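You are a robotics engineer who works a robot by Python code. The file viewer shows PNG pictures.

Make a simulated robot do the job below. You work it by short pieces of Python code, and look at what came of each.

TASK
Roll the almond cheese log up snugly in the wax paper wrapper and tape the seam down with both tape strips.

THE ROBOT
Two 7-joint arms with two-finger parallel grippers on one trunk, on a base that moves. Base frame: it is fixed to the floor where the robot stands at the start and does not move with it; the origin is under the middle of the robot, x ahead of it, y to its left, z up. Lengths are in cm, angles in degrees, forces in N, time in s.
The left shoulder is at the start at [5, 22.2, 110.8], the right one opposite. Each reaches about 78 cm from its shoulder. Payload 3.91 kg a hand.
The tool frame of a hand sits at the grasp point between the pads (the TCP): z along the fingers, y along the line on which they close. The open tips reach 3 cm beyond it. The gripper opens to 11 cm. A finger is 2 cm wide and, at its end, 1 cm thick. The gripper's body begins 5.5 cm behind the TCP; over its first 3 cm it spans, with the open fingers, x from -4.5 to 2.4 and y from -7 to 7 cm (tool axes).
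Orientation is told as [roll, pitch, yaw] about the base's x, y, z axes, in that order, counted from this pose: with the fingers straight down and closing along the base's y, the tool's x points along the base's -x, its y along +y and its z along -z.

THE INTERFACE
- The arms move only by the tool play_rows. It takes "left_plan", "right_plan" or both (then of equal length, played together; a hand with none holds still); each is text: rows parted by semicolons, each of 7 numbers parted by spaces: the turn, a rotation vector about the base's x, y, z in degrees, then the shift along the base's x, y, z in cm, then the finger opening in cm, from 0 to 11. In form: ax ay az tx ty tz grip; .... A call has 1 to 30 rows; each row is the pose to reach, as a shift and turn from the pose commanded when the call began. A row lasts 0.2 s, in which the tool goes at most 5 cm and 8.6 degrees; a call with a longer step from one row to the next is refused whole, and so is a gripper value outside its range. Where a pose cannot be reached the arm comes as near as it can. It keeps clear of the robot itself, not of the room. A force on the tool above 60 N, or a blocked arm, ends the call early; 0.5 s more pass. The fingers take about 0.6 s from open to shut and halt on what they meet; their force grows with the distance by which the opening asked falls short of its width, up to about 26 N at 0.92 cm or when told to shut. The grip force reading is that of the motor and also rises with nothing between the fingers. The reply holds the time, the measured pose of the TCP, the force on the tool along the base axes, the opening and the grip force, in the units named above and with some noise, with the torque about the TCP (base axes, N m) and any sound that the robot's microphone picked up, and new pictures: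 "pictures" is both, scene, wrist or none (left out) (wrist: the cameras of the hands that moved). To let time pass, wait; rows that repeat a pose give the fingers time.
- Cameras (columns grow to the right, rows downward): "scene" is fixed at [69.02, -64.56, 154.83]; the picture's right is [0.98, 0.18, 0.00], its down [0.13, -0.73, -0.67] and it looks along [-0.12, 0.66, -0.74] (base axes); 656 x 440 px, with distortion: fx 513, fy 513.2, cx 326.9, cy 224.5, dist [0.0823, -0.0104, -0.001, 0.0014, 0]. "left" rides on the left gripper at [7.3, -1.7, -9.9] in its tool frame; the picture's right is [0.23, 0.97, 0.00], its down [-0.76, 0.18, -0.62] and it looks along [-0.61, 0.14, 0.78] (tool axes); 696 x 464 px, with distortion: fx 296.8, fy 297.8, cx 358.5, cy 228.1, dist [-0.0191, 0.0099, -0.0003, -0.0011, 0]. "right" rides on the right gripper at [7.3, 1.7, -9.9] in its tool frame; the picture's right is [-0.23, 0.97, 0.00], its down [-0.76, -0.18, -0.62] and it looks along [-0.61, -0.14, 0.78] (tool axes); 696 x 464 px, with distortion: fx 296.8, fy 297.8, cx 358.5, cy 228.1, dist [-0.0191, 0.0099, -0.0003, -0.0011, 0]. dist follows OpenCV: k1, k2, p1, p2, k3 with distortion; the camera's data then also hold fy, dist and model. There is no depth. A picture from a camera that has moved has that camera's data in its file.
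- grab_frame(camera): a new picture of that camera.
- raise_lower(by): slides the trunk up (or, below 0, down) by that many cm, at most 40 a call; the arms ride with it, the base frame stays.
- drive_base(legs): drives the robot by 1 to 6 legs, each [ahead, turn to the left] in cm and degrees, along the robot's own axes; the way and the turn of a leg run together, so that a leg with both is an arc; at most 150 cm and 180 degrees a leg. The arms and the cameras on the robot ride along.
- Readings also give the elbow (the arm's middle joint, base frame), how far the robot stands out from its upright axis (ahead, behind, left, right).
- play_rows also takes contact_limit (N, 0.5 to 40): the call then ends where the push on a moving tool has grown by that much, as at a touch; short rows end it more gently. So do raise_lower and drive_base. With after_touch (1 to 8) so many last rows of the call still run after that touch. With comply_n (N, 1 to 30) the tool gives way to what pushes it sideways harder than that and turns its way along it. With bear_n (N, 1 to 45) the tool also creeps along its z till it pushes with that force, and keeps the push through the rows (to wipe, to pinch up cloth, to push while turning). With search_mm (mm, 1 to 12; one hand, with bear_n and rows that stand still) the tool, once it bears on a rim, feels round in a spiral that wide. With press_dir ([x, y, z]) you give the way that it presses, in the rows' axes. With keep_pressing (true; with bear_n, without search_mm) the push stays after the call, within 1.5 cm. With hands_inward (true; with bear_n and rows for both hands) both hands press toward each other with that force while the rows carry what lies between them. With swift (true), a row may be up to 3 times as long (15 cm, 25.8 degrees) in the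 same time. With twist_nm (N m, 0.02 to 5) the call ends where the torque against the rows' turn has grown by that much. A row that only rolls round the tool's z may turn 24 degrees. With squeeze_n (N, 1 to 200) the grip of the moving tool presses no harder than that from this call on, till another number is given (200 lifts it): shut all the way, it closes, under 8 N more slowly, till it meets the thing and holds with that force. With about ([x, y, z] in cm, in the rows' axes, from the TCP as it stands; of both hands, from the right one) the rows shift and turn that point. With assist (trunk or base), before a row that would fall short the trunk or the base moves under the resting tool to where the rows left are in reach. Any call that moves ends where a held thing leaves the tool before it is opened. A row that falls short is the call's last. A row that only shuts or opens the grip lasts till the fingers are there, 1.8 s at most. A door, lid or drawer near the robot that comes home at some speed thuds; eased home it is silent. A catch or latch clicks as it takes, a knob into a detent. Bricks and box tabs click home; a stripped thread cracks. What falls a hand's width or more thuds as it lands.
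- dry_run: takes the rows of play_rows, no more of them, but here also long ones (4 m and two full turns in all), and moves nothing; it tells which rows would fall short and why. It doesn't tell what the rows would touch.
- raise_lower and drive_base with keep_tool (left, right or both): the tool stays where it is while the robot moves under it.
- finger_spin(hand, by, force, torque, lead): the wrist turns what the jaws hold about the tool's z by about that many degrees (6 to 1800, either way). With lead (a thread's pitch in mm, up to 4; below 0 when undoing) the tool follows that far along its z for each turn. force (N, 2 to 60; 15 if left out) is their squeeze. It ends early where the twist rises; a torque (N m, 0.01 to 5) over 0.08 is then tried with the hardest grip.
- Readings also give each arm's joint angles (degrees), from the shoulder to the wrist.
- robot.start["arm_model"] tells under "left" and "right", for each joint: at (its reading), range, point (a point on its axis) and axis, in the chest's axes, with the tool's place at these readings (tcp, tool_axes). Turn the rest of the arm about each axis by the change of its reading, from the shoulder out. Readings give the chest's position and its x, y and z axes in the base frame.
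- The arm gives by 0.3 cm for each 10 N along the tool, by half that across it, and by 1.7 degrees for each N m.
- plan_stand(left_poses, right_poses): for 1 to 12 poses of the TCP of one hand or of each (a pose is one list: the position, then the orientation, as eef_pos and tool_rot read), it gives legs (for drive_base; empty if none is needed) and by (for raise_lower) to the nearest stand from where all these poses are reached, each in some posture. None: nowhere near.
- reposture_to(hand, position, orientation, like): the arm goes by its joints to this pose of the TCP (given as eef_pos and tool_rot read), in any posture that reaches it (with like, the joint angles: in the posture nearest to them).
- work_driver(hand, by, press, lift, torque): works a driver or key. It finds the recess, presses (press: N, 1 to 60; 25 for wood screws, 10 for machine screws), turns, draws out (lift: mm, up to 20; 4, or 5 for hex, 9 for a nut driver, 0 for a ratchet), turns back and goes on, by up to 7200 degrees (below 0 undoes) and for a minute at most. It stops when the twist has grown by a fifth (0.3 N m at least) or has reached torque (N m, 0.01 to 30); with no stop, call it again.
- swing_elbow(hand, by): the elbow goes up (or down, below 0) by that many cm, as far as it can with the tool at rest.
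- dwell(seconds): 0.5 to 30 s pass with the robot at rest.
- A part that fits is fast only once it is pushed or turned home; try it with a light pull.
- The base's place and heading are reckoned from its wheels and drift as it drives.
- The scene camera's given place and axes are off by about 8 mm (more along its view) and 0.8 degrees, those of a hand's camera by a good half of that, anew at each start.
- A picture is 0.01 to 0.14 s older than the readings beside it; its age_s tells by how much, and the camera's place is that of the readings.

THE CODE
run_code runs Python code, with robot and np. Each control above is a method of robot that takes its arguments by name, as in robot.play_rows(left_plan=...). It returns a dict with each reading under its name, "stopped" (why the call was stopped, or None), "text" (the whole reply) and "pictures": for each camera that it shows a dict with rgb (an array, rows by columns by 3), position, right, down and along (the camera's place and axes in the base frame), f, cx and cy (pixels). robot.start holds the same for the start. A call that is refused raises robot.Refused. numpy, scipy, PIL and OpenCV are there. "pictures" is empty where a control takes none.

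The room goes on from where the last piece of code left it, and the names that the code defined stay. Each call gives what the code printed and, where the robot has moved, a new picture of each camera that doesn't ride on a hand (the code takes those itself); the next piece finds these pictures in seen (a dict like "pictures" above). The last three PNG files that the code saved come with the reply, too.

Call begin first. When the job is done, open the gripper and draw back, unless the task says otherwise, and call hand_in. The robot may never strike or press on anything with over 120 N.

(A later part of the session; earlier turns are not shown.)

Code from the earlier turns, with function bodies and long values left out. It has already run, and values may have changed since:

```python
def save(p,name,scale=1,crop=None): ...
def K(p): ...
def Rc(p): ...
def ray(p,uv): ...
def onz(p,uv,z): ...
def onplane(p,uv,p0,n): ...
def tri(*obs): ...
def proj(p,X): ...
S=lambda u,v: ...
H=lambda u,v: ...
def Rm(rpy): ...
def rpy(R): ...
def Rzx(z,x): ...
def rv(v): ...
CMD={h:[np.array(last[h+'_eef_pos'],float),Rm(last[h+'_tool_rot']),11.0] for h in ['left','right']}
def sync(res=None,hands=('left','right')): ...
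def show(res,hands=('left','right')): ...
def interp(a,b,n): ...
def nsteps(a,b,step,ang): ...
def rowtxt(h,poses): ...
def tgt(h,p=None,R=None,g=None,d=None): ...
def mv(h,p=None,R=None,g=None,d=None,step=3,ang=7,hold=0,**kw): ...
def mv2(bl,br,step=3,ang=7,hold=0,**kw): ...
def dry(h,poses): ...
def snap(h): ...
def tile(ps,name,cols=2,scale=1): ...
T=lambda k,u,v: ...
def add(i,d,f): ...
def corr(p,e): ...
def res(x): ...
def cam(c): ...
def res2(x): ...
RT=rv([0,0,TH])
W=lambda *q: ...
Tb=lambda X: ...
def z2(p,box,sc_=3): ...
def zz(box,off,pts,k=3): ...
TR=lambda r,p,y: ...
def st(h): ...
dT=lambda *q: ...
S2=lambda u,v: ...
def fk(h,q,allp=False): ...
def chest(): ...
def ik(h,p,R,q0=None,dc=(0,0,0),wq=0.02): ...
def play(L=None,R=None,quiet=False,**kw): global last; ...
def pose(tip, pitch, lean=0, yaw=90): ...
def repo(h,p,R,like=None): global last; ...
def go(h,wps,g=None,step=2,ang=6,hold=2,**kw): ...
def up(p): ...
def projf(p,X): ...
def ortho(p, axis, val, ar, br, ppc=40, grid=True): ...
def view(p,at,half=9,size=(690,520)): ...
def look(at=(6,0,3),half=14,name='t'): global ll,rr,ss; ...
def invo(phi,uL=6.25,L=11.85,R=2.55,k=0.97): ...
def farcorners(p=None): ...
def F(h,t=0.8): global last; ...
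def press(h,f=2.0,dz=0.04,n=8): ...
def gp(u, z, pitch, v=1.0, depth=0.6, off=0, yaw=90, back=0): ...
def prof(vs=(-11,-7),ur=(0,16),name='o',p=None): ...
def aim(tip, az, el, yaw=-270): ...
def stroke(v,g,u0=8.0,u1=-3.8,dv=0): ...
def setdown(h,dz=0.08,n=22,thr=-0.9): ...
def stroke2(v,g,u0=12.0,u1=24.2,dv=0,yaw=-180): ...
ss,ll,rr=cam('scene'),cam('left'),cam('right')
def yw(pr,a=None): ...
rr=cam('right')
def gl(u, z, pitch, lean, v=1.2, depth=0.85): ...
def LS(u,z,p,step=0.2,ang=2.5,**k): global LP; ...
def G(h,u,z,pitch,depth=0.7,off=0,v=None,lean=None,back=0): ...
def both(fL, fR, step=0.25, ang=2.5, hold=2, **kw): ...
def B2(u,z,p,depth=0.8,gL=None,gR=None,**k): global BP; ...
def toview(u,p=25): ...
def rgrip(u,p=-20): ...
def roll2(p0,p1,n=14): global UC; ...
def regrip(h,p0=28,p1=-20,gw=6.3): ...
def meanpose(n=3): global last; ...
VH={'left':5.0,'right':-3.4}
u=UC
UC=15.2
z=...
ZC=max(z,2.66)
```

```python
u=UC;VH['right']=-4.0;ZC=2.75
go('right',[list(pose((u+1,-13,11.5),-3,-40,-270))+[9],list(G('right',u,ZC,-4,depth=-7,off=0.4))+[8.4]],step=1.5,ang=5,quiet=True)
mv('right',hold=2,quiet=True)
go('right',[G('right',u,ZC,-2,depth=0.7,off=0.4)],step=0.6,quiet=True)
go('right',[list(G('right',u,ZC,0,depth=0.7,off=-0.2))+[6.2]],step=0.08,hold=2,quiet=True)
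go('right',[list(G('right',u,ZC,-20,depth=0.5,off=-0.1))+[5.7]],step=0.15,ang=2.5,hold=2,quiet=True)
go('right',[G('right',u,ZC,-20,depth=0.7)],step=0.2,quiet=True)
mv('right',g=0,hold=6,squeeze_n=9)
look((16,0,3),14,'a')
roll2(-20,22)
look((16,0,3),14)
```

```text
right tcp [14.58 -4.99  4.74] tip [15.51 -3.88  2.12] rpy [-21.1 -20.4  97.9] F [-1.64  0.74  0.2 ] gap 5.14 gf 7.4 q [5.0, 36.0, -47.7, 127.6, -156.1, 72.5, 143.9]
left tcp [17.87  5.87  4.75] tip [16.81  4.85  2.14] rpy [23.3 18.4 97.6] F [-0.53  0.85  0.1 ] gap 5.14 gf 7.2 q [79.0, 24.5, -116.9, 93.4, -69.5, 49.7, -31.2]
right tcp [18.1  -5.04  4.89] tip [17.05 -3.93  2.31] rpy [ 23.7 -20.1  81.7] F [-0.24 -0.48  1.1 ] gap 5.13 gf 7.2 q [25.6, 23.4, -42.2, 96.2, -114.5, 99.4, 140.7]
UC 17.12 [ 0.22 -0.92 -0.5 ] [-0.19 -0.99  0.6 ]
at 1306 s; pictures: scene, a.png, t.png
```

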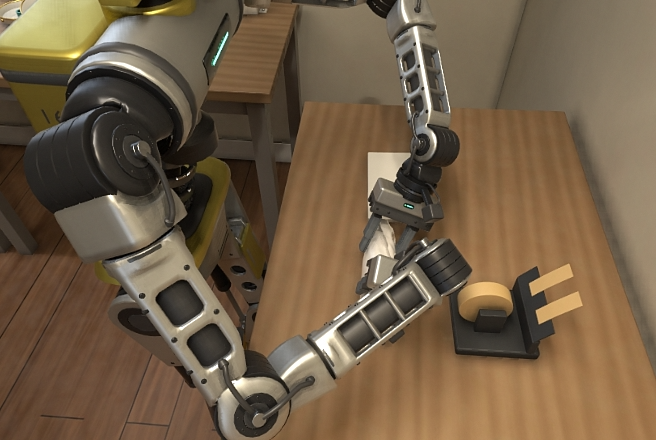

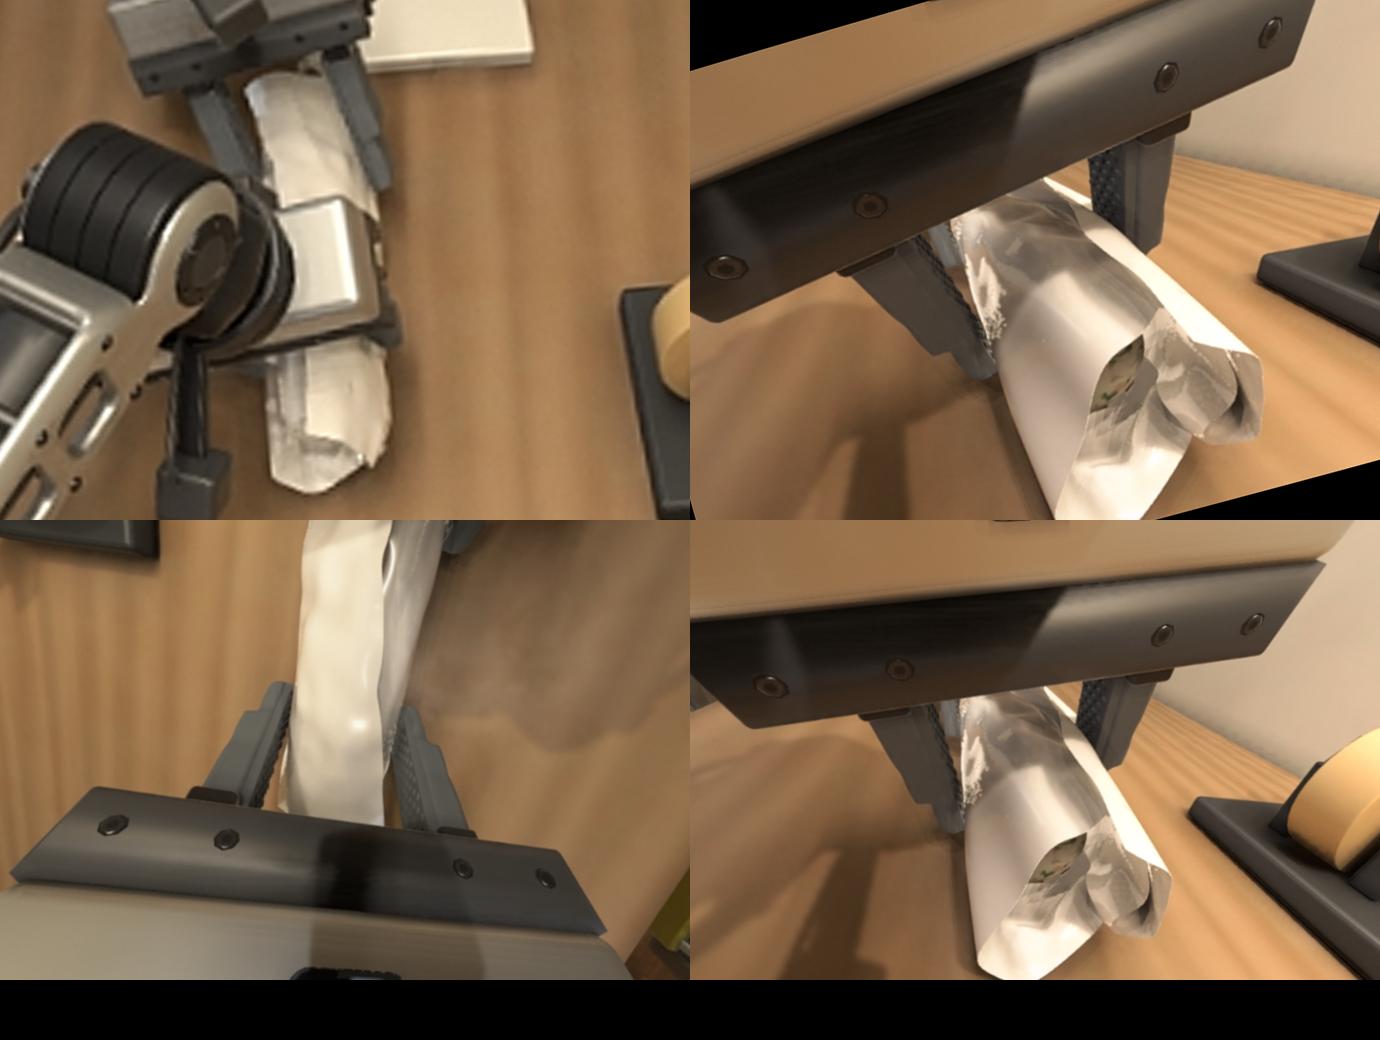

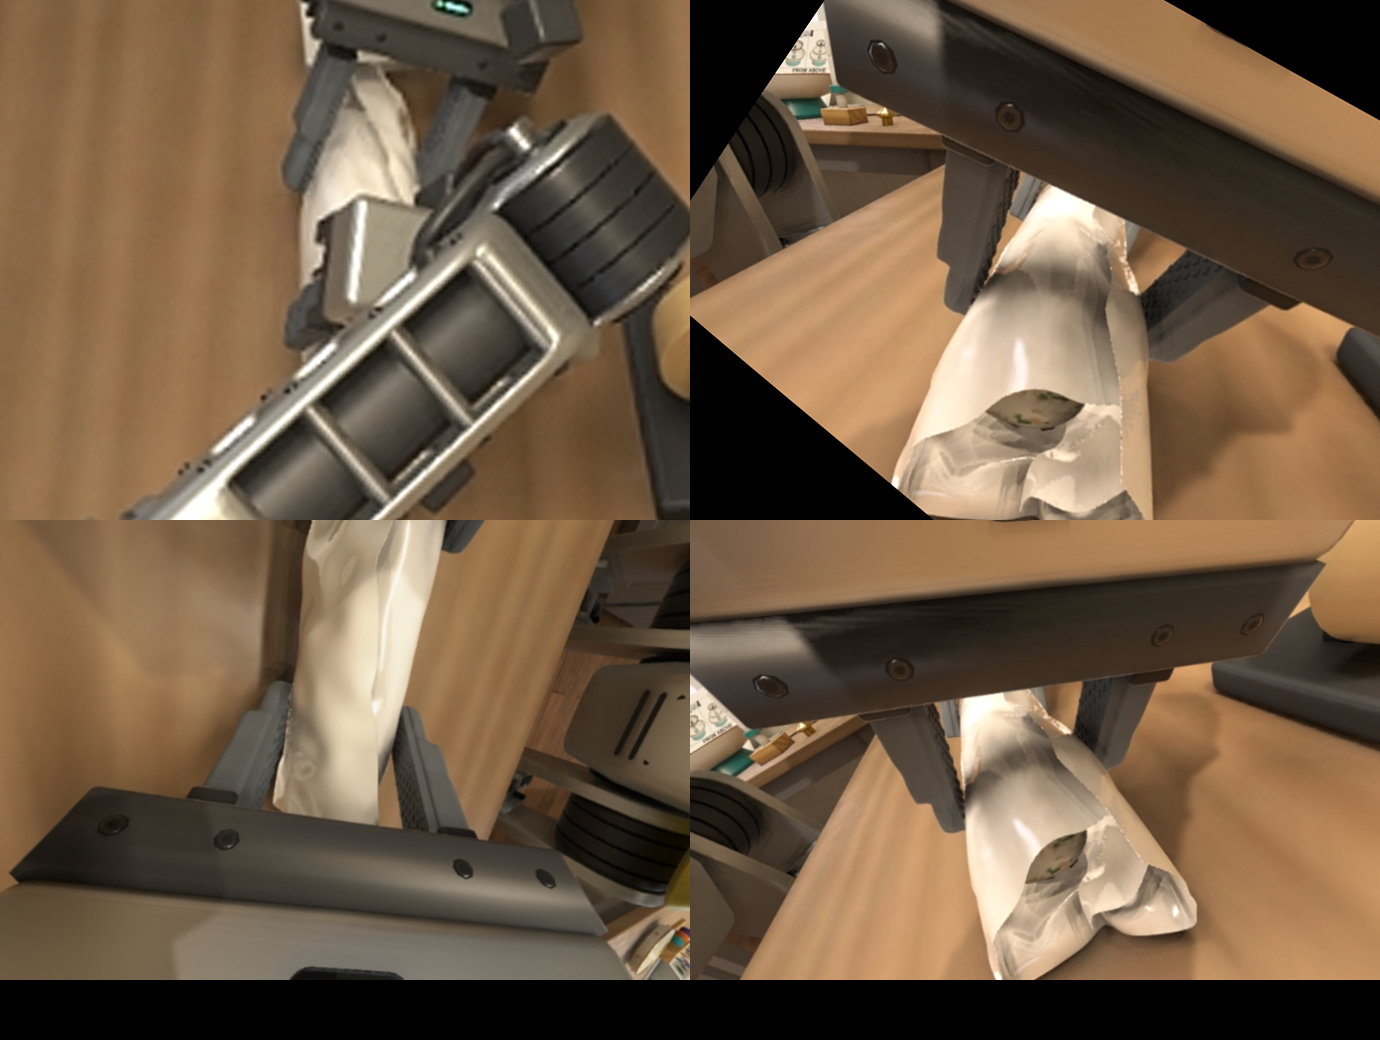

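```python
mv('right',g=5.55,hold=3,squeeze_n=200,quiet=True)
go('right',[G('right',UC,ZC,p,depth=0.6) for p in np.linspace(22,-20,6)[1:]],step=0.5,ang=3.5,quiet=True)
mv('right',g=0,hold=6,squeeze_n=10)
mv('left',g=5.8,hold=3,squeeze_n=200,quiet=True)
go('left',[G('left',UC,ZC,10,depth=0.4),G('left',UC,ZC,0,depth=0.2),G('left',UC,ZC,0,depth=0.1,v=1.4,lean=25)],step=0.35,ang=3)
print(F('left'),F('right'))
look((17,0,3),14)
```

```text
right tcp [16.41 -5.08  4.82] tip [17.33 -3.95  2.2 ] rpy [-21.  -20.6  98. ] F [-0.17  0.32  0.  ] gap 5.07 gf 10.2 q [7.8, 35.4, -47.1, 124.7, -153.0, 72.0, 142.4]
left tcp [17.28  2.7   5.23] tip [17.28  1.44  2.51] rpy [ 0.  24.8 89.9] F [ 0.23 -0.82  0.1 ] gap 5.74 gf 0.1 q [82.6, 23.7, -122.0, 109.9, -113.3, 35.6, 5.8]
[ 0.   0.  -0.3] [0.13 0.39 0.4 ]
at 1319 s; pictures: scene, t.png
```

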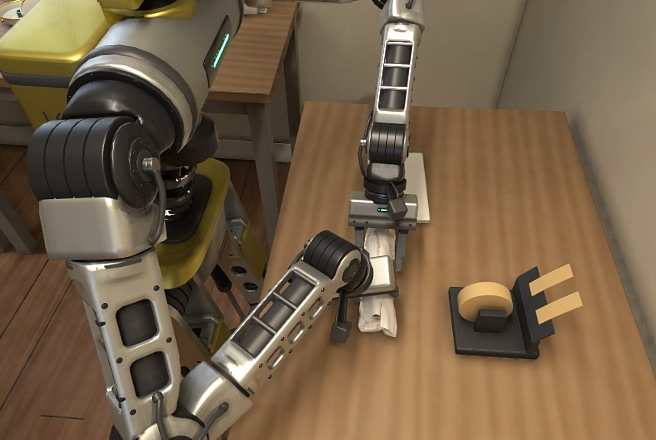

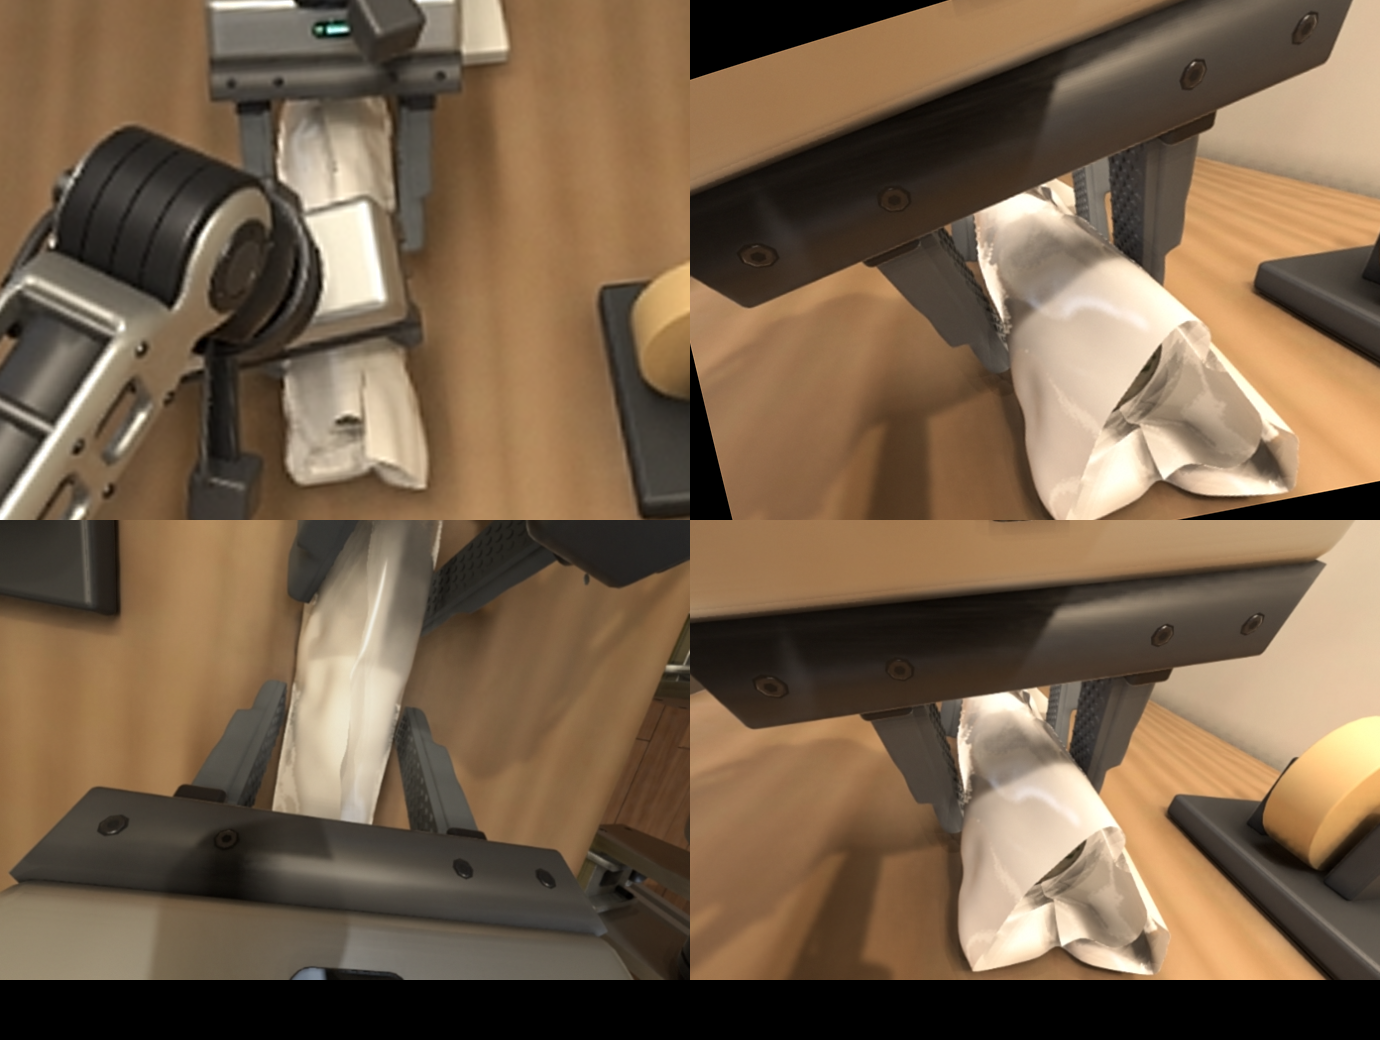

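```python
def FK(zc_,v=1.2,lean=25,u=None,h='left',pitch=0):
    # zc_: height of the fingers' lowest corner; v: where that corner touches
    s_=np.sin(np.radians(abs(lean)));c_=np.cos(np.radians(lean))*np.sign(lean)
    return pose(((UC-0.1) if u is None else u,v-0.9*c_,zc_+s_+0.1),pitch,lean,90 if h=='left' else -270)
VP=2.1
go('left',[FK(2.3,VP,25)],step=0.2,quiet=True)
mv('left',g=3.9,hold=5,squeeze_n=2.5)
go('left',[FK(3.4,VP,30),FK(4.25,VP,38)],step=0.08,ang=1.5,hold=4)
print(F('left'),F('right'))
look((17,0,3),14)
```

```text
left tcp [17.09  2.6   5.54] tip [17.11  1.35  2.81] rpy [-0.2 24.7 90.1] F [1.94 0.44 0.6 ] gap 5.11 gf 3.1 q [82.6, 23.7, -121.7, 110.3, -113.8, 36.1, 6.5]
>> stopped in row 27 (left hand): the held thing left the tool; the commanded pose is now the measured one
STOPPED stopped in row 27 (left hand): the held thing left the tool; the commanded pose is now the measured one
left tcp [17.21  3.23  7.34] tip [17.22  1.39  4.97] rpy [-0.1 37.8 90.1] F [ 0.27 -0.32  0.  ] gap 3.91 gf 0.0 q [81.3, 32.6, -122.1, 113.3, -113.5, 22.5, -0.7]
[ 0.36 -0.43  0.  ] [-1.53 -0.27  0.  ]
at 1329 s; pictures: scene, t.png
```

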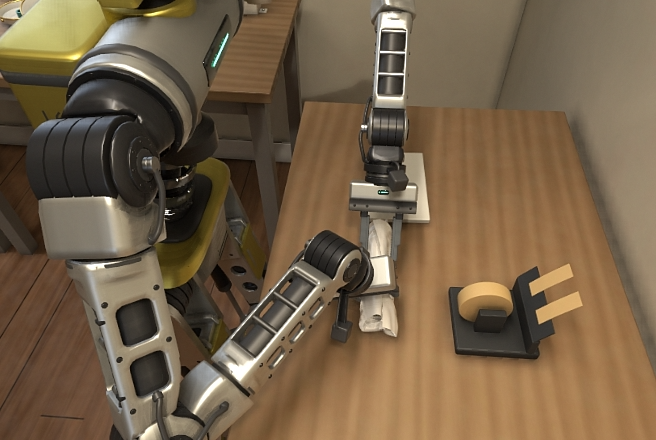

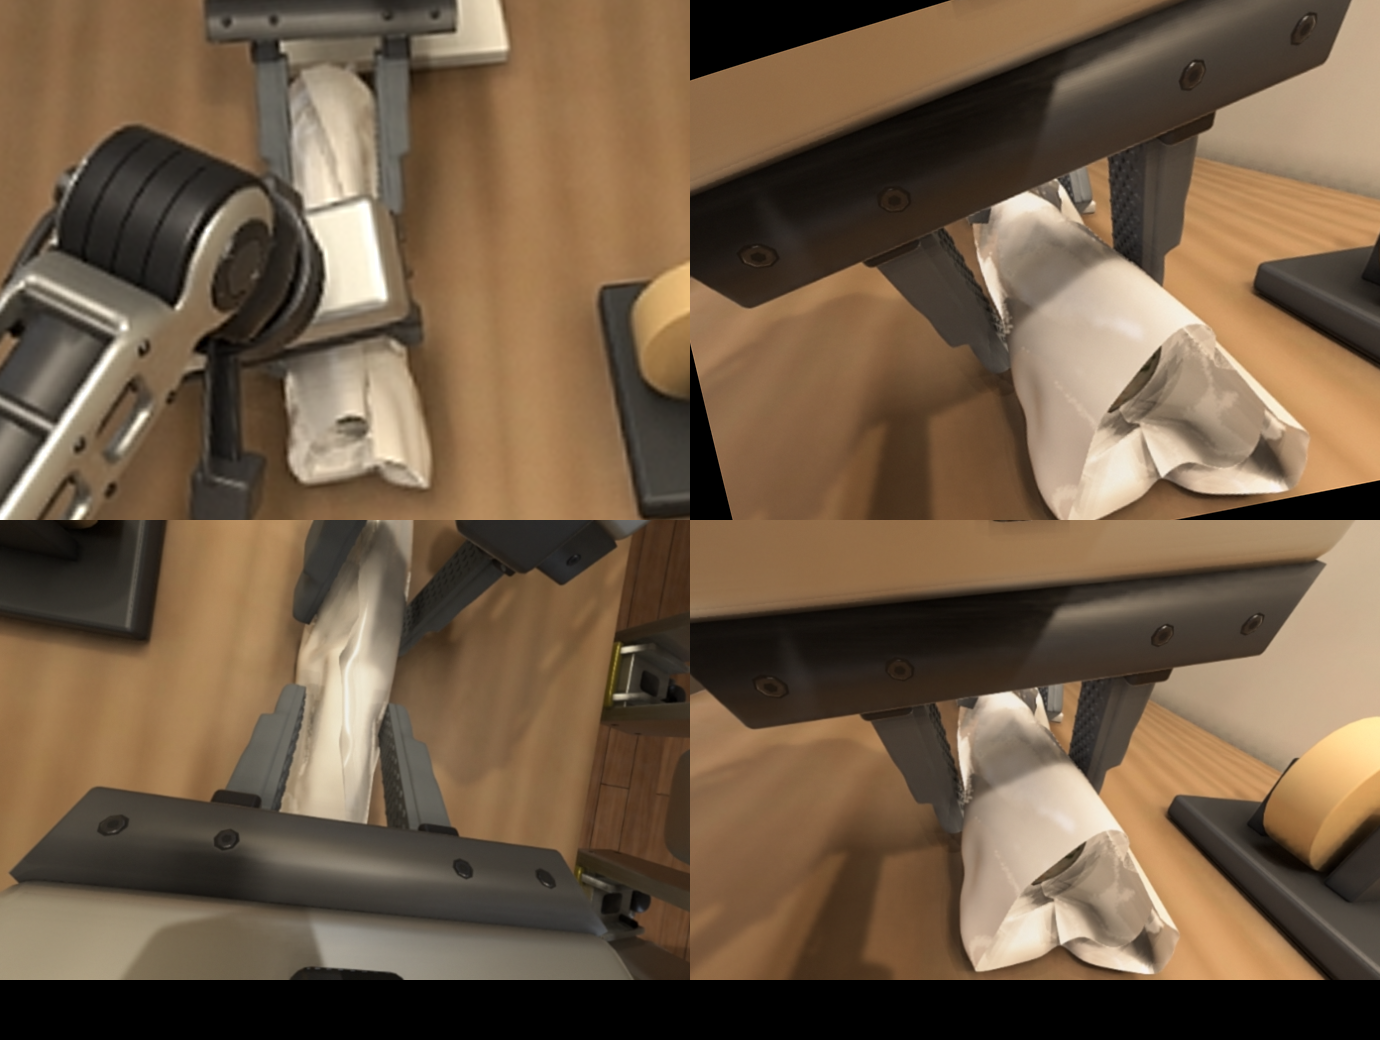

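```python
mv('left',g=3.9,hold=2,squeeze_n=30,quiet=True)
press('left',2.5,0.06,12)
def rout(u):
    mv('right',g=5.9,hold=4,squeeze_n=200,quiet=True)
    go('right',[G('right',u,2.9,-14,depth=0.0)],g=6.8,step=0.2,quiet=True)
    go('right',[G('right',u,3.1,-8,depth=-6.5)],step=0.7,quiet=True)
    mv('right',g=10,quiet=True)
    go('right',[pose((u+1,-13,11),0,-40,-270),pose((u+1.7,-17.5,6.0),0,-62,-270)],step=1.5,ang=5,quiet=True)
rout(UC)
print(F('left'))
look((17,0,3),14)
prof((-11,-7),(8,26))
tile([view(rr,(17.1,-7,3.2),5.0,(900,800)),view(ss,(17.1,0,3),12,(900,800))],'a')
```

```text
press left 4 [1.96 0.63 3.3 ]
left tcp [17.09  3.46  7.08] tip [17.11  1.63  4.71] rpy [-0.3 37.8 90.1] F [1.96 0.63 3.3 ] gap 3.93 gf 0.8 q [81.0, 32.7, -121.9, 113.2, -114.0, 22.5, -0.5]
[-0.04 -0.5   3.1 ]
at 1346 s; pictures: scene, t.png, o.png, a.png
```

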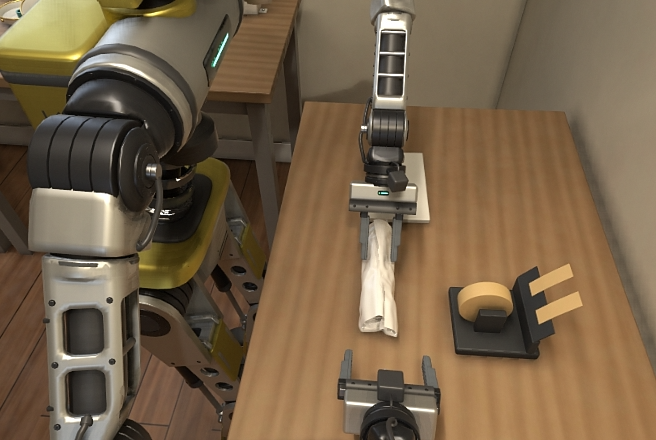

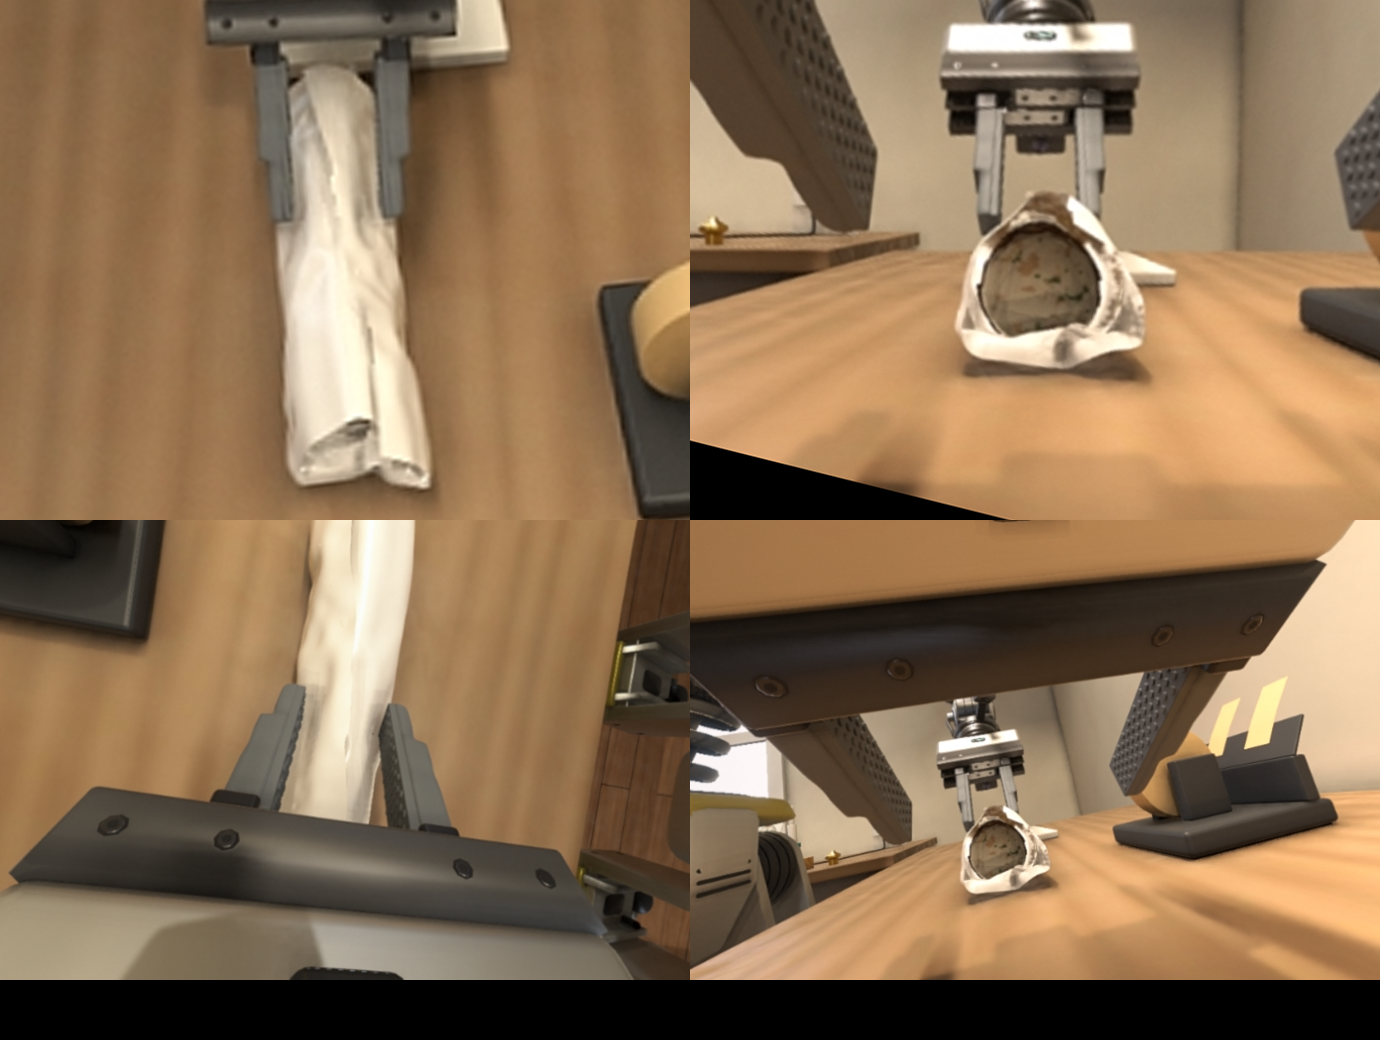

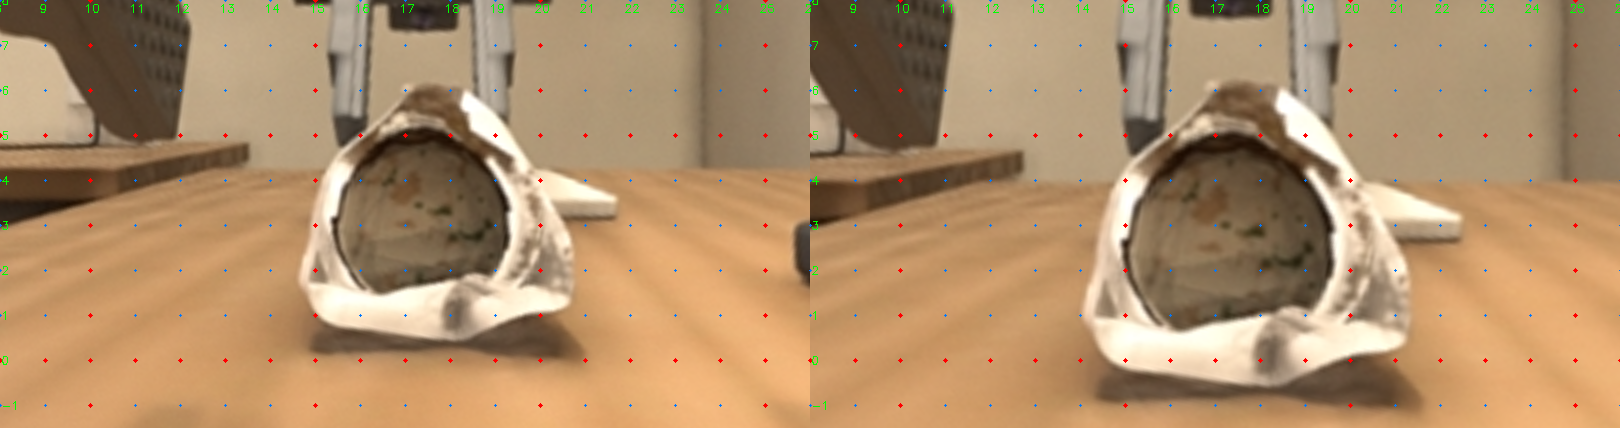

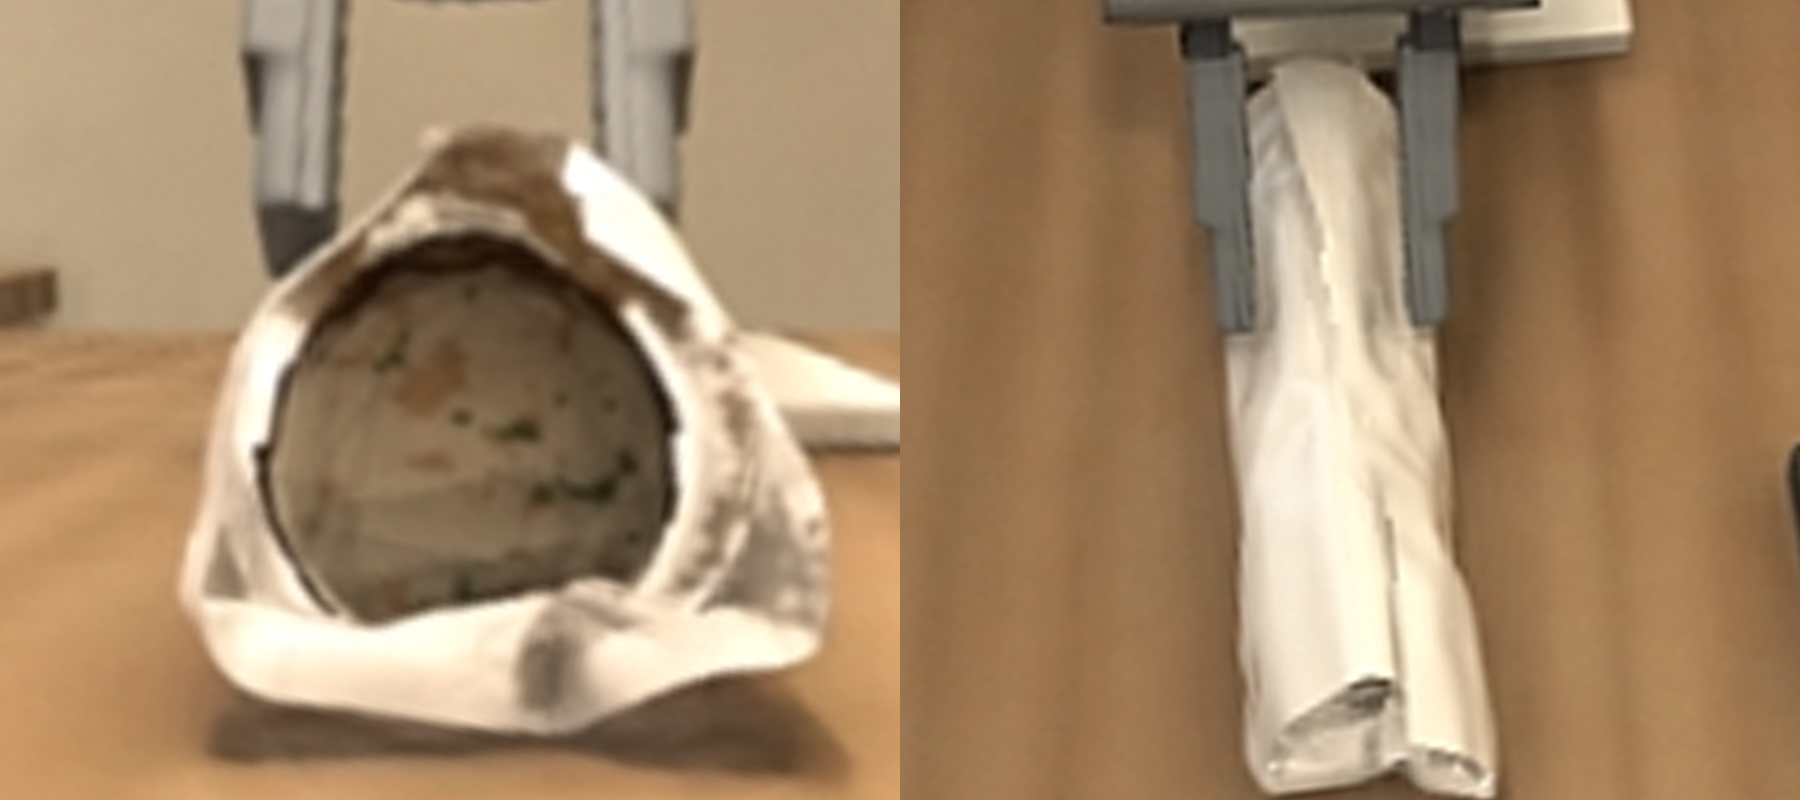

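```python
w=[list(pose((20,-18,16),0,-45,-270))+[6],list(pose((34,-16,19),-10,-25,-270))+[4],list(pose((41.5,-12,17),-10,-12,-270))+[4]]
dry('right',w+[list(pose((44.3,-9,14),0,0,-270))+[3],list(pose((44.3,-9,11),0,0,-270))+[3],list(pose((44.1,-4,11),0,0,-270))+[3]])
go('right',w[:2],step=2,ang=5)
r1=cam('right')
go('right',w[2:],step=2,ang=5)
r2=cam('right');ss=cam('scene')
tile([view(r1,(42.5,-6.5,9.5),8,(900,800)),view(r2,(42.5,-6.5,9.5),8,(900,800))],'a')
tile([r1,r2],'b')
print(F('left'))
```

```text
every row is in reach
right tcp [ 33.67 -17.45  21.74] tip [ 34.11 -16.17  19.06] rpy [-10.5 -24.9  94.8] F [ 0.46 -0.44  0.1 ] gap 3.94 gf 0.1 q [47.4, 40.7, -33.7, 95.8, -104.9, 93.0, 123.5]
right tcp [ 41.08 -12.64  19.84] tip [ 41.56 -12.02  16.95] rpy [ -9.8 -11.7  92.4] F [-0.44 -0.46  0.  ] gap 3.94 gf 0.0 q [61.4, 24.6, -47.1, 74.4, -120.0, 94.1, 123.2]
[-0.14 -0.49  2.3 ]
at 1351 s; pictures: scene, a.png, b.png
```

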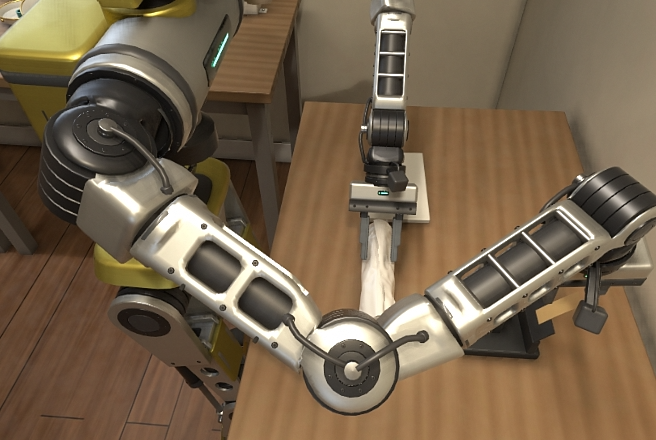

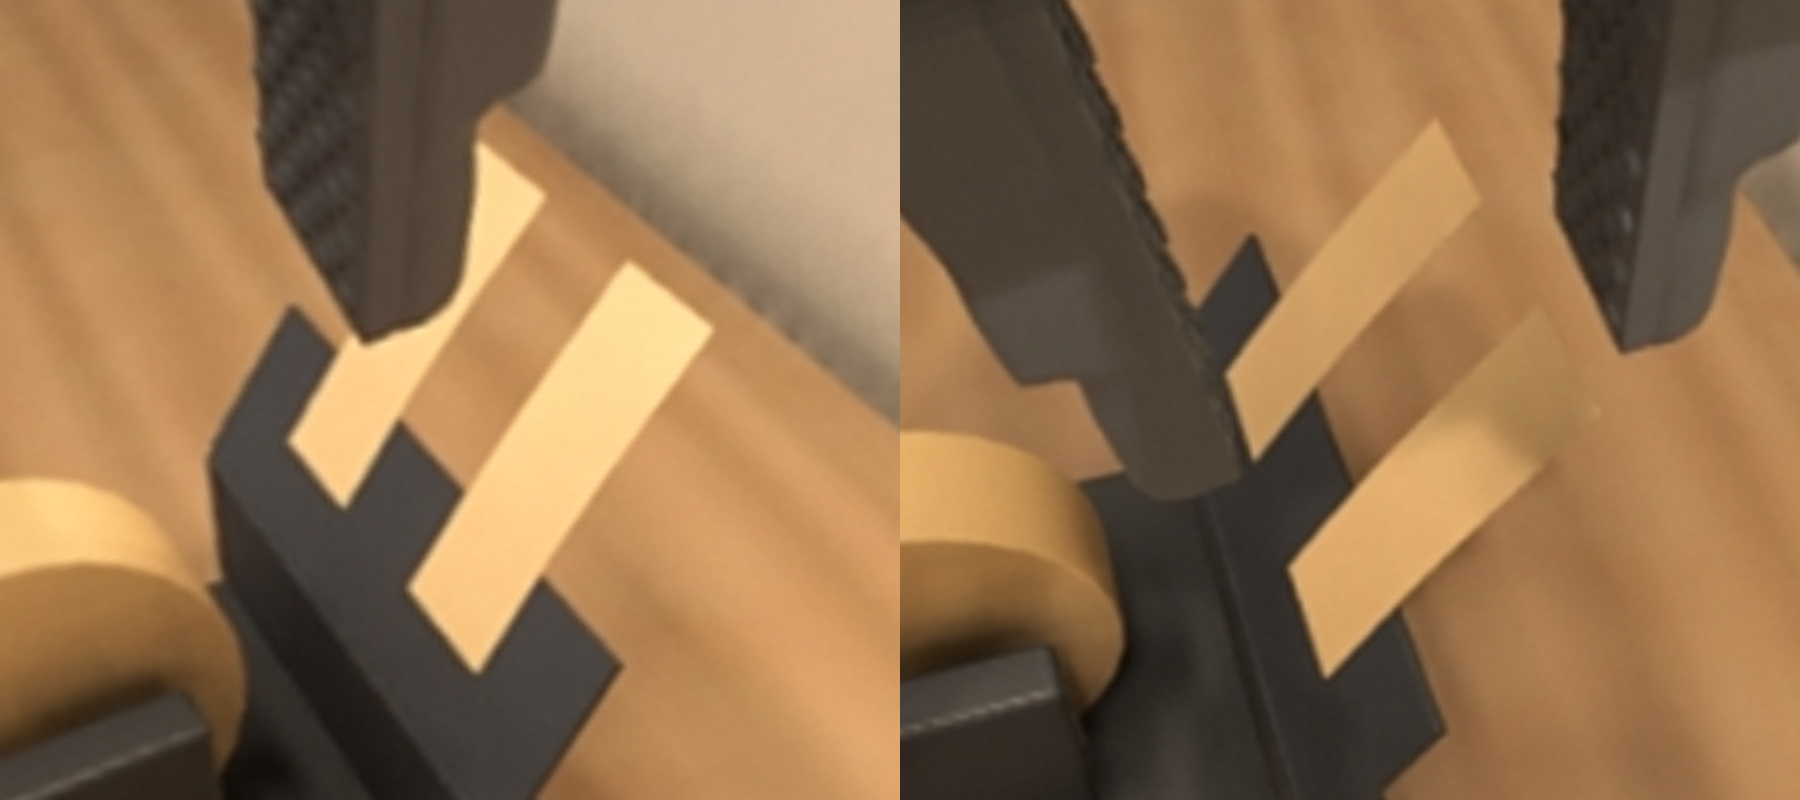

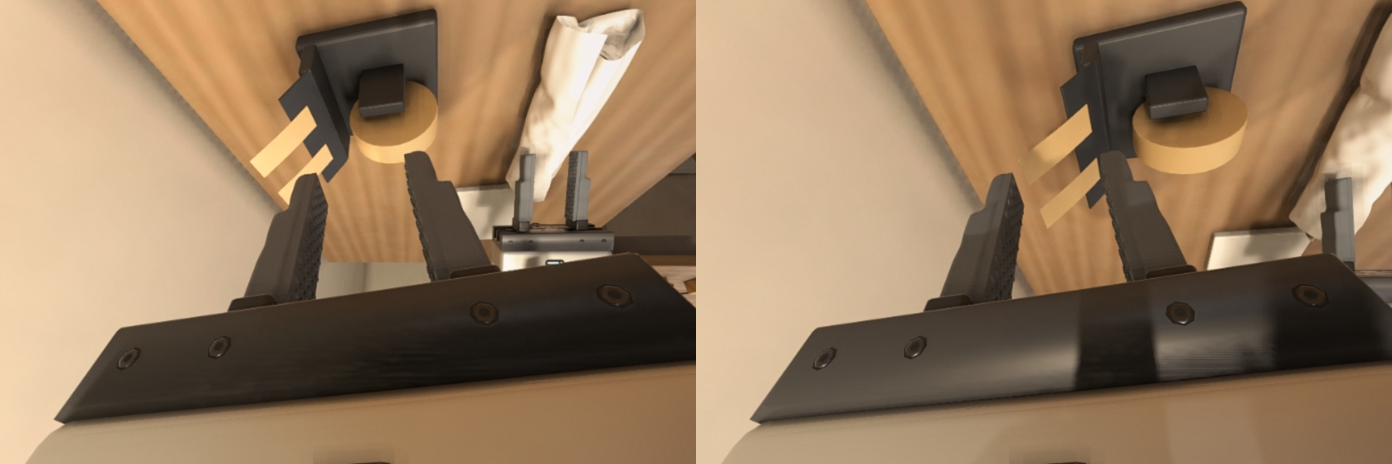

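```python
def vray(p,at,half,size,px):
    o=np.array(p['position']);d=W(at)-o;L=np.linalg.norm(d);d/=L;r=np.cross(d,[0,0,1])
    if np.linalg.norm(r)<.3:r=np.cross(d,RT[:,1])
    r/=np.linalg.norm(r);dn=np.cross(d,r);k=2*half/size[0]
    X=W(at)+(px[0]-size[0]/2)*k*r+(px[1]-size[1]/2)*k*dn;e=X-o
    return o,e/np.linalg.norm(e)
def trir(*rs):
    A=np.zeros((3,3));b=np.zeros(3);Ms=[]
    for o,d in rs:M=np.eye(3)-np.outer(d,d);A+=M;b+=M@o;Ms.append((o,M))
    X=np.linalg.solve(A,b);return np.round(Tb(X),2),round(max(np.linalg.norm(M@(X-o)) for o,M in Ms),2)
at=(42.5,-6.5,9.5)
for nm,a,b in [('s2 tip L',(629,261),(641,309)),('s2 tip R',(714,328),(700,412)),('s2 base L',(408,588),(388,569)),('s2 base R',(478,675),(428,679)),('s1 tip L',(479,141),(537,119)),('s1 tip R',(546,195),(580,201)),('s1 base L',(287,440),(326,376)),('s1 base R',(345,509),(354,462)),('ramp top L',(293,304),(353,233)),('ramp top R',(623,666),(546,731))]:
    print(nm,trir(vray(r1,at,8,(900,800),a),vray(r2,at,8,(900,800),b)))
```

```text
s2 tip L (array([45.35, -7.65, 12.19]), np.float64(0.03))
s2 tip R (array([45.49, -9.92, 12.14]), np.float64(0.0))
s2 base L (array([40.93, -7.92,  6.8 ]), np.float64(0.01))
s2 base R (array([ 41.11, -10.21,   6.62]), np.float64(0.01))
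s1 tip L (array([45.28, -2.37, 12.07]), np.float64(0.0))
s1 tip R (array([45.29, -4.88, 12.13]), np.float64(0.02))
s1 base L (array([40.79, -2.77,  6.65]), np.float64(0.03))
s1 base R (array([40.89, -5.24,  6.68]), np.float64(0.02))
ramp top L (array([42.04, -0.25,  8.11]), np.float64(0.03))
ramp top R (array([ 42.47, -12.44,   8.18]), np.float64(0.01))
at 1351 s; pictures: none, as the robot has not moved
```

```python
YT=-267
go('right',[list(pose((44.5,-8.8,15),0,-2,YT))+[3.4]],step=1.0,ang=4)
go('right',[pose((44.5,-8.8,11.3),0,-2,YT)],step=0.5)
rr=cam('right');ss=cam('scene');ll=cam('left')
tile([view(rr,(44,-8.8,10.5),6,(700,620)),view(ss,(44,-8.8,10.5),8,(700,620))],'a')
```

```text
right tcp [44.6  -8.94 18.06] tip [44.58 -8.82 15.06] rpy [ 0.3 -2.3 93.3] F [ 0.62 -0.96 -0.6 ] gap 3.34 gf 0.0 q [73.9, 5.5, -55.3, 38.4, -123.6, 95.8, 112.5]
right tcp [44.6  -8.99 14.36] tip [44.58 -8.87 11.36] rpy [ 0.3 -2.3 93.3] F [ 0.4  -0.03 -0.4 ] gap 3.34 gf 0.0 q [71.5, 4.2, -56.5, 34.6, -124.3, 91.0, 110.8]
at 1355 s; pictures: scene, a.png
```

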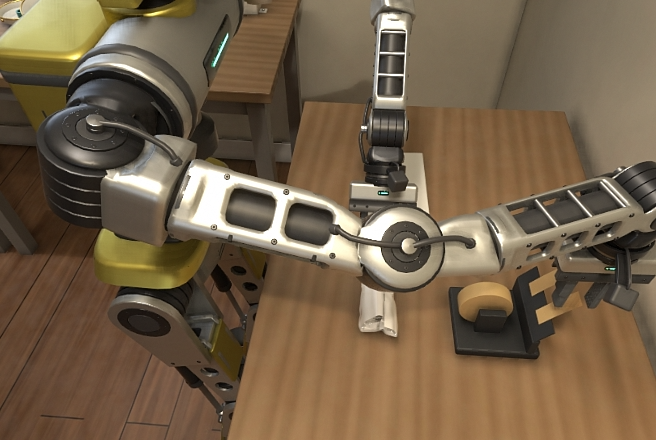

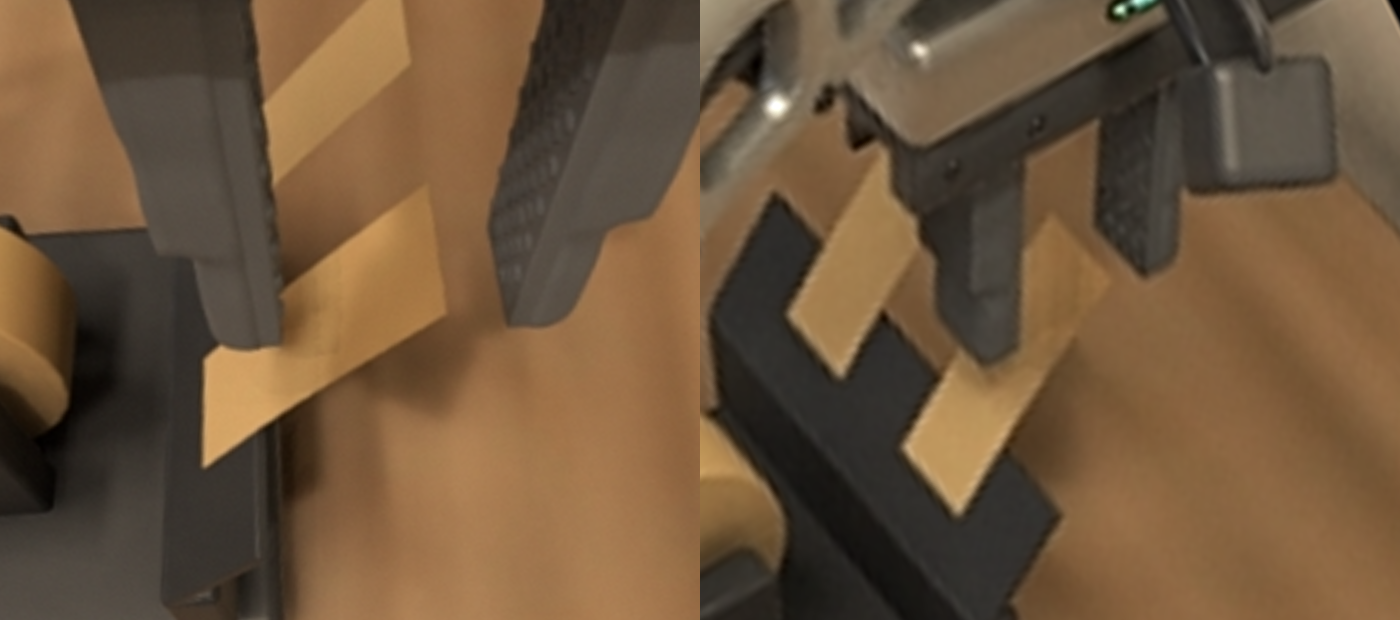

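```python
go('right',[list(pose((44.3,-8.8,11.3),0,-2,YT))+[2.0],list(pose((44.0,-8.82,11.35),0,-2,YT))+[0.9]],step=0.07,hold=2,squeeze_n=200,quiet=True)
r1=cam('right')
go('right',[list(pose((43.8,-8.85,11.35),0,-2,YT))+[0]],step=0.1,hold=6,squeeze_n=18)
print(F('right'))
rr=cam('right');ss=cam('scene')
tile([view(r1,(43.5,-8.8,10.5),5,(600,620)),view(rr,(43.5,-8.8,10.5),5,(600,620)),view(ss,(43.5,-8.8,10.5),7,(600,620))],'a',cols=3)
```

```text
right tcp [43.93 -9.06 14.36] tip [43.91 -8.93 11.36] rpy [ 0.2 -2.5 93.4] F [-0.29  0.13 -1.3 ] gap 0.15 gf 16.1 q [69.9, 6.4, -56.4, 40.1, -124.1, 92.3, 113.1]
[0.32 0.27 0.6 ]
at 1361 s; pictures: scene, a.png
```

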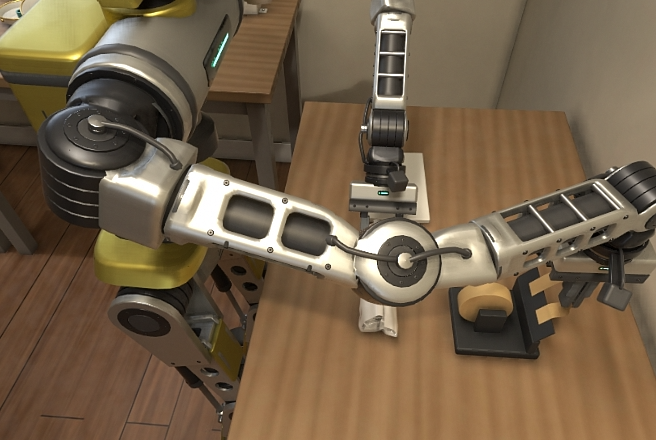

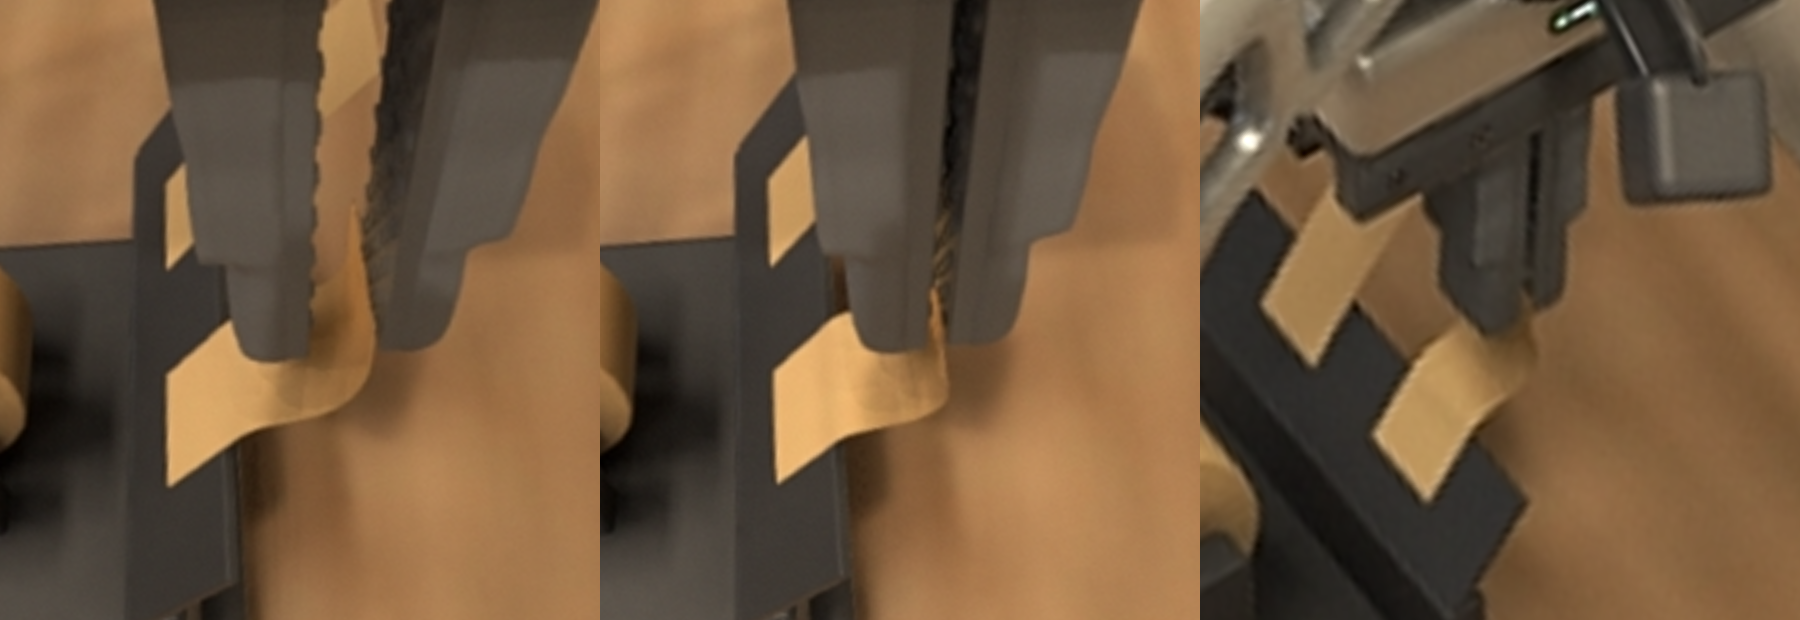

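```python
w=[pose((42.35+4.0*np.cos(np.radians(a)),-8.95,8.15+4.0*np.sin(np.radians(a))),p,-2,YT) for a,p in [(80,-3),(95,-12),(108,-22),(120,-30)]]
go('right',w,step=0.3,ang=3);print(F('right'))
r1=cam('right')
go('right',[pose((39.1,-9.05,11.9),-30,-2,YT)],step=0.12);print(F('right'))
r2=cam('right')
go('right',[pose((38.0,-9.1,12.2),-30,-2,YT)],step=0.12);print(F('right'))
rr=cam('right')
tile([view(x,(40.5,-9,9.5),5.5,(600,620)) for x in (r1,r2,rr)],'a',cols=3)
```

```text
right tcp [38.89 -9.12 14.27] tip [40.36 -9.02 11.65] rpy [-29.3   0.1  93.9] F [ 0.73 -0.87  0.  ] gap 0.15 gf 15.8 q [51.2, 26.7, -58.0, 93.1, -145.9, 82.1, 138.0]
[-0.42 -0.26 -0.2 ]
right tcp [37.69 -9.2  14.41] tip [39.16 -9.1  11.79] rpy [-29.3  -0.1  94. ] F [-0.2   0.02  0.1 ] gap 0.15 gf 15.7 q [50.3, 28.0, -57.8, 96.6, -146.0, 83.5, 139.3]
[ 0.82  0.23 -0.1 ]
right tcp [36.51 -9.19 14.83] tip [37.97 -9.09 12.21] rpy [-29.3  -0.1  93.9] F [ 0.44 -0.74  0.5 ] gap 0.15 gf 15.6 q [49.5, 29.0, -57.7, 99.8, -146.2, 85.1, 140.6]
[ 0.17 -0.42 -0.2 ]
at 1373 s; pictures: scene, a.png
```

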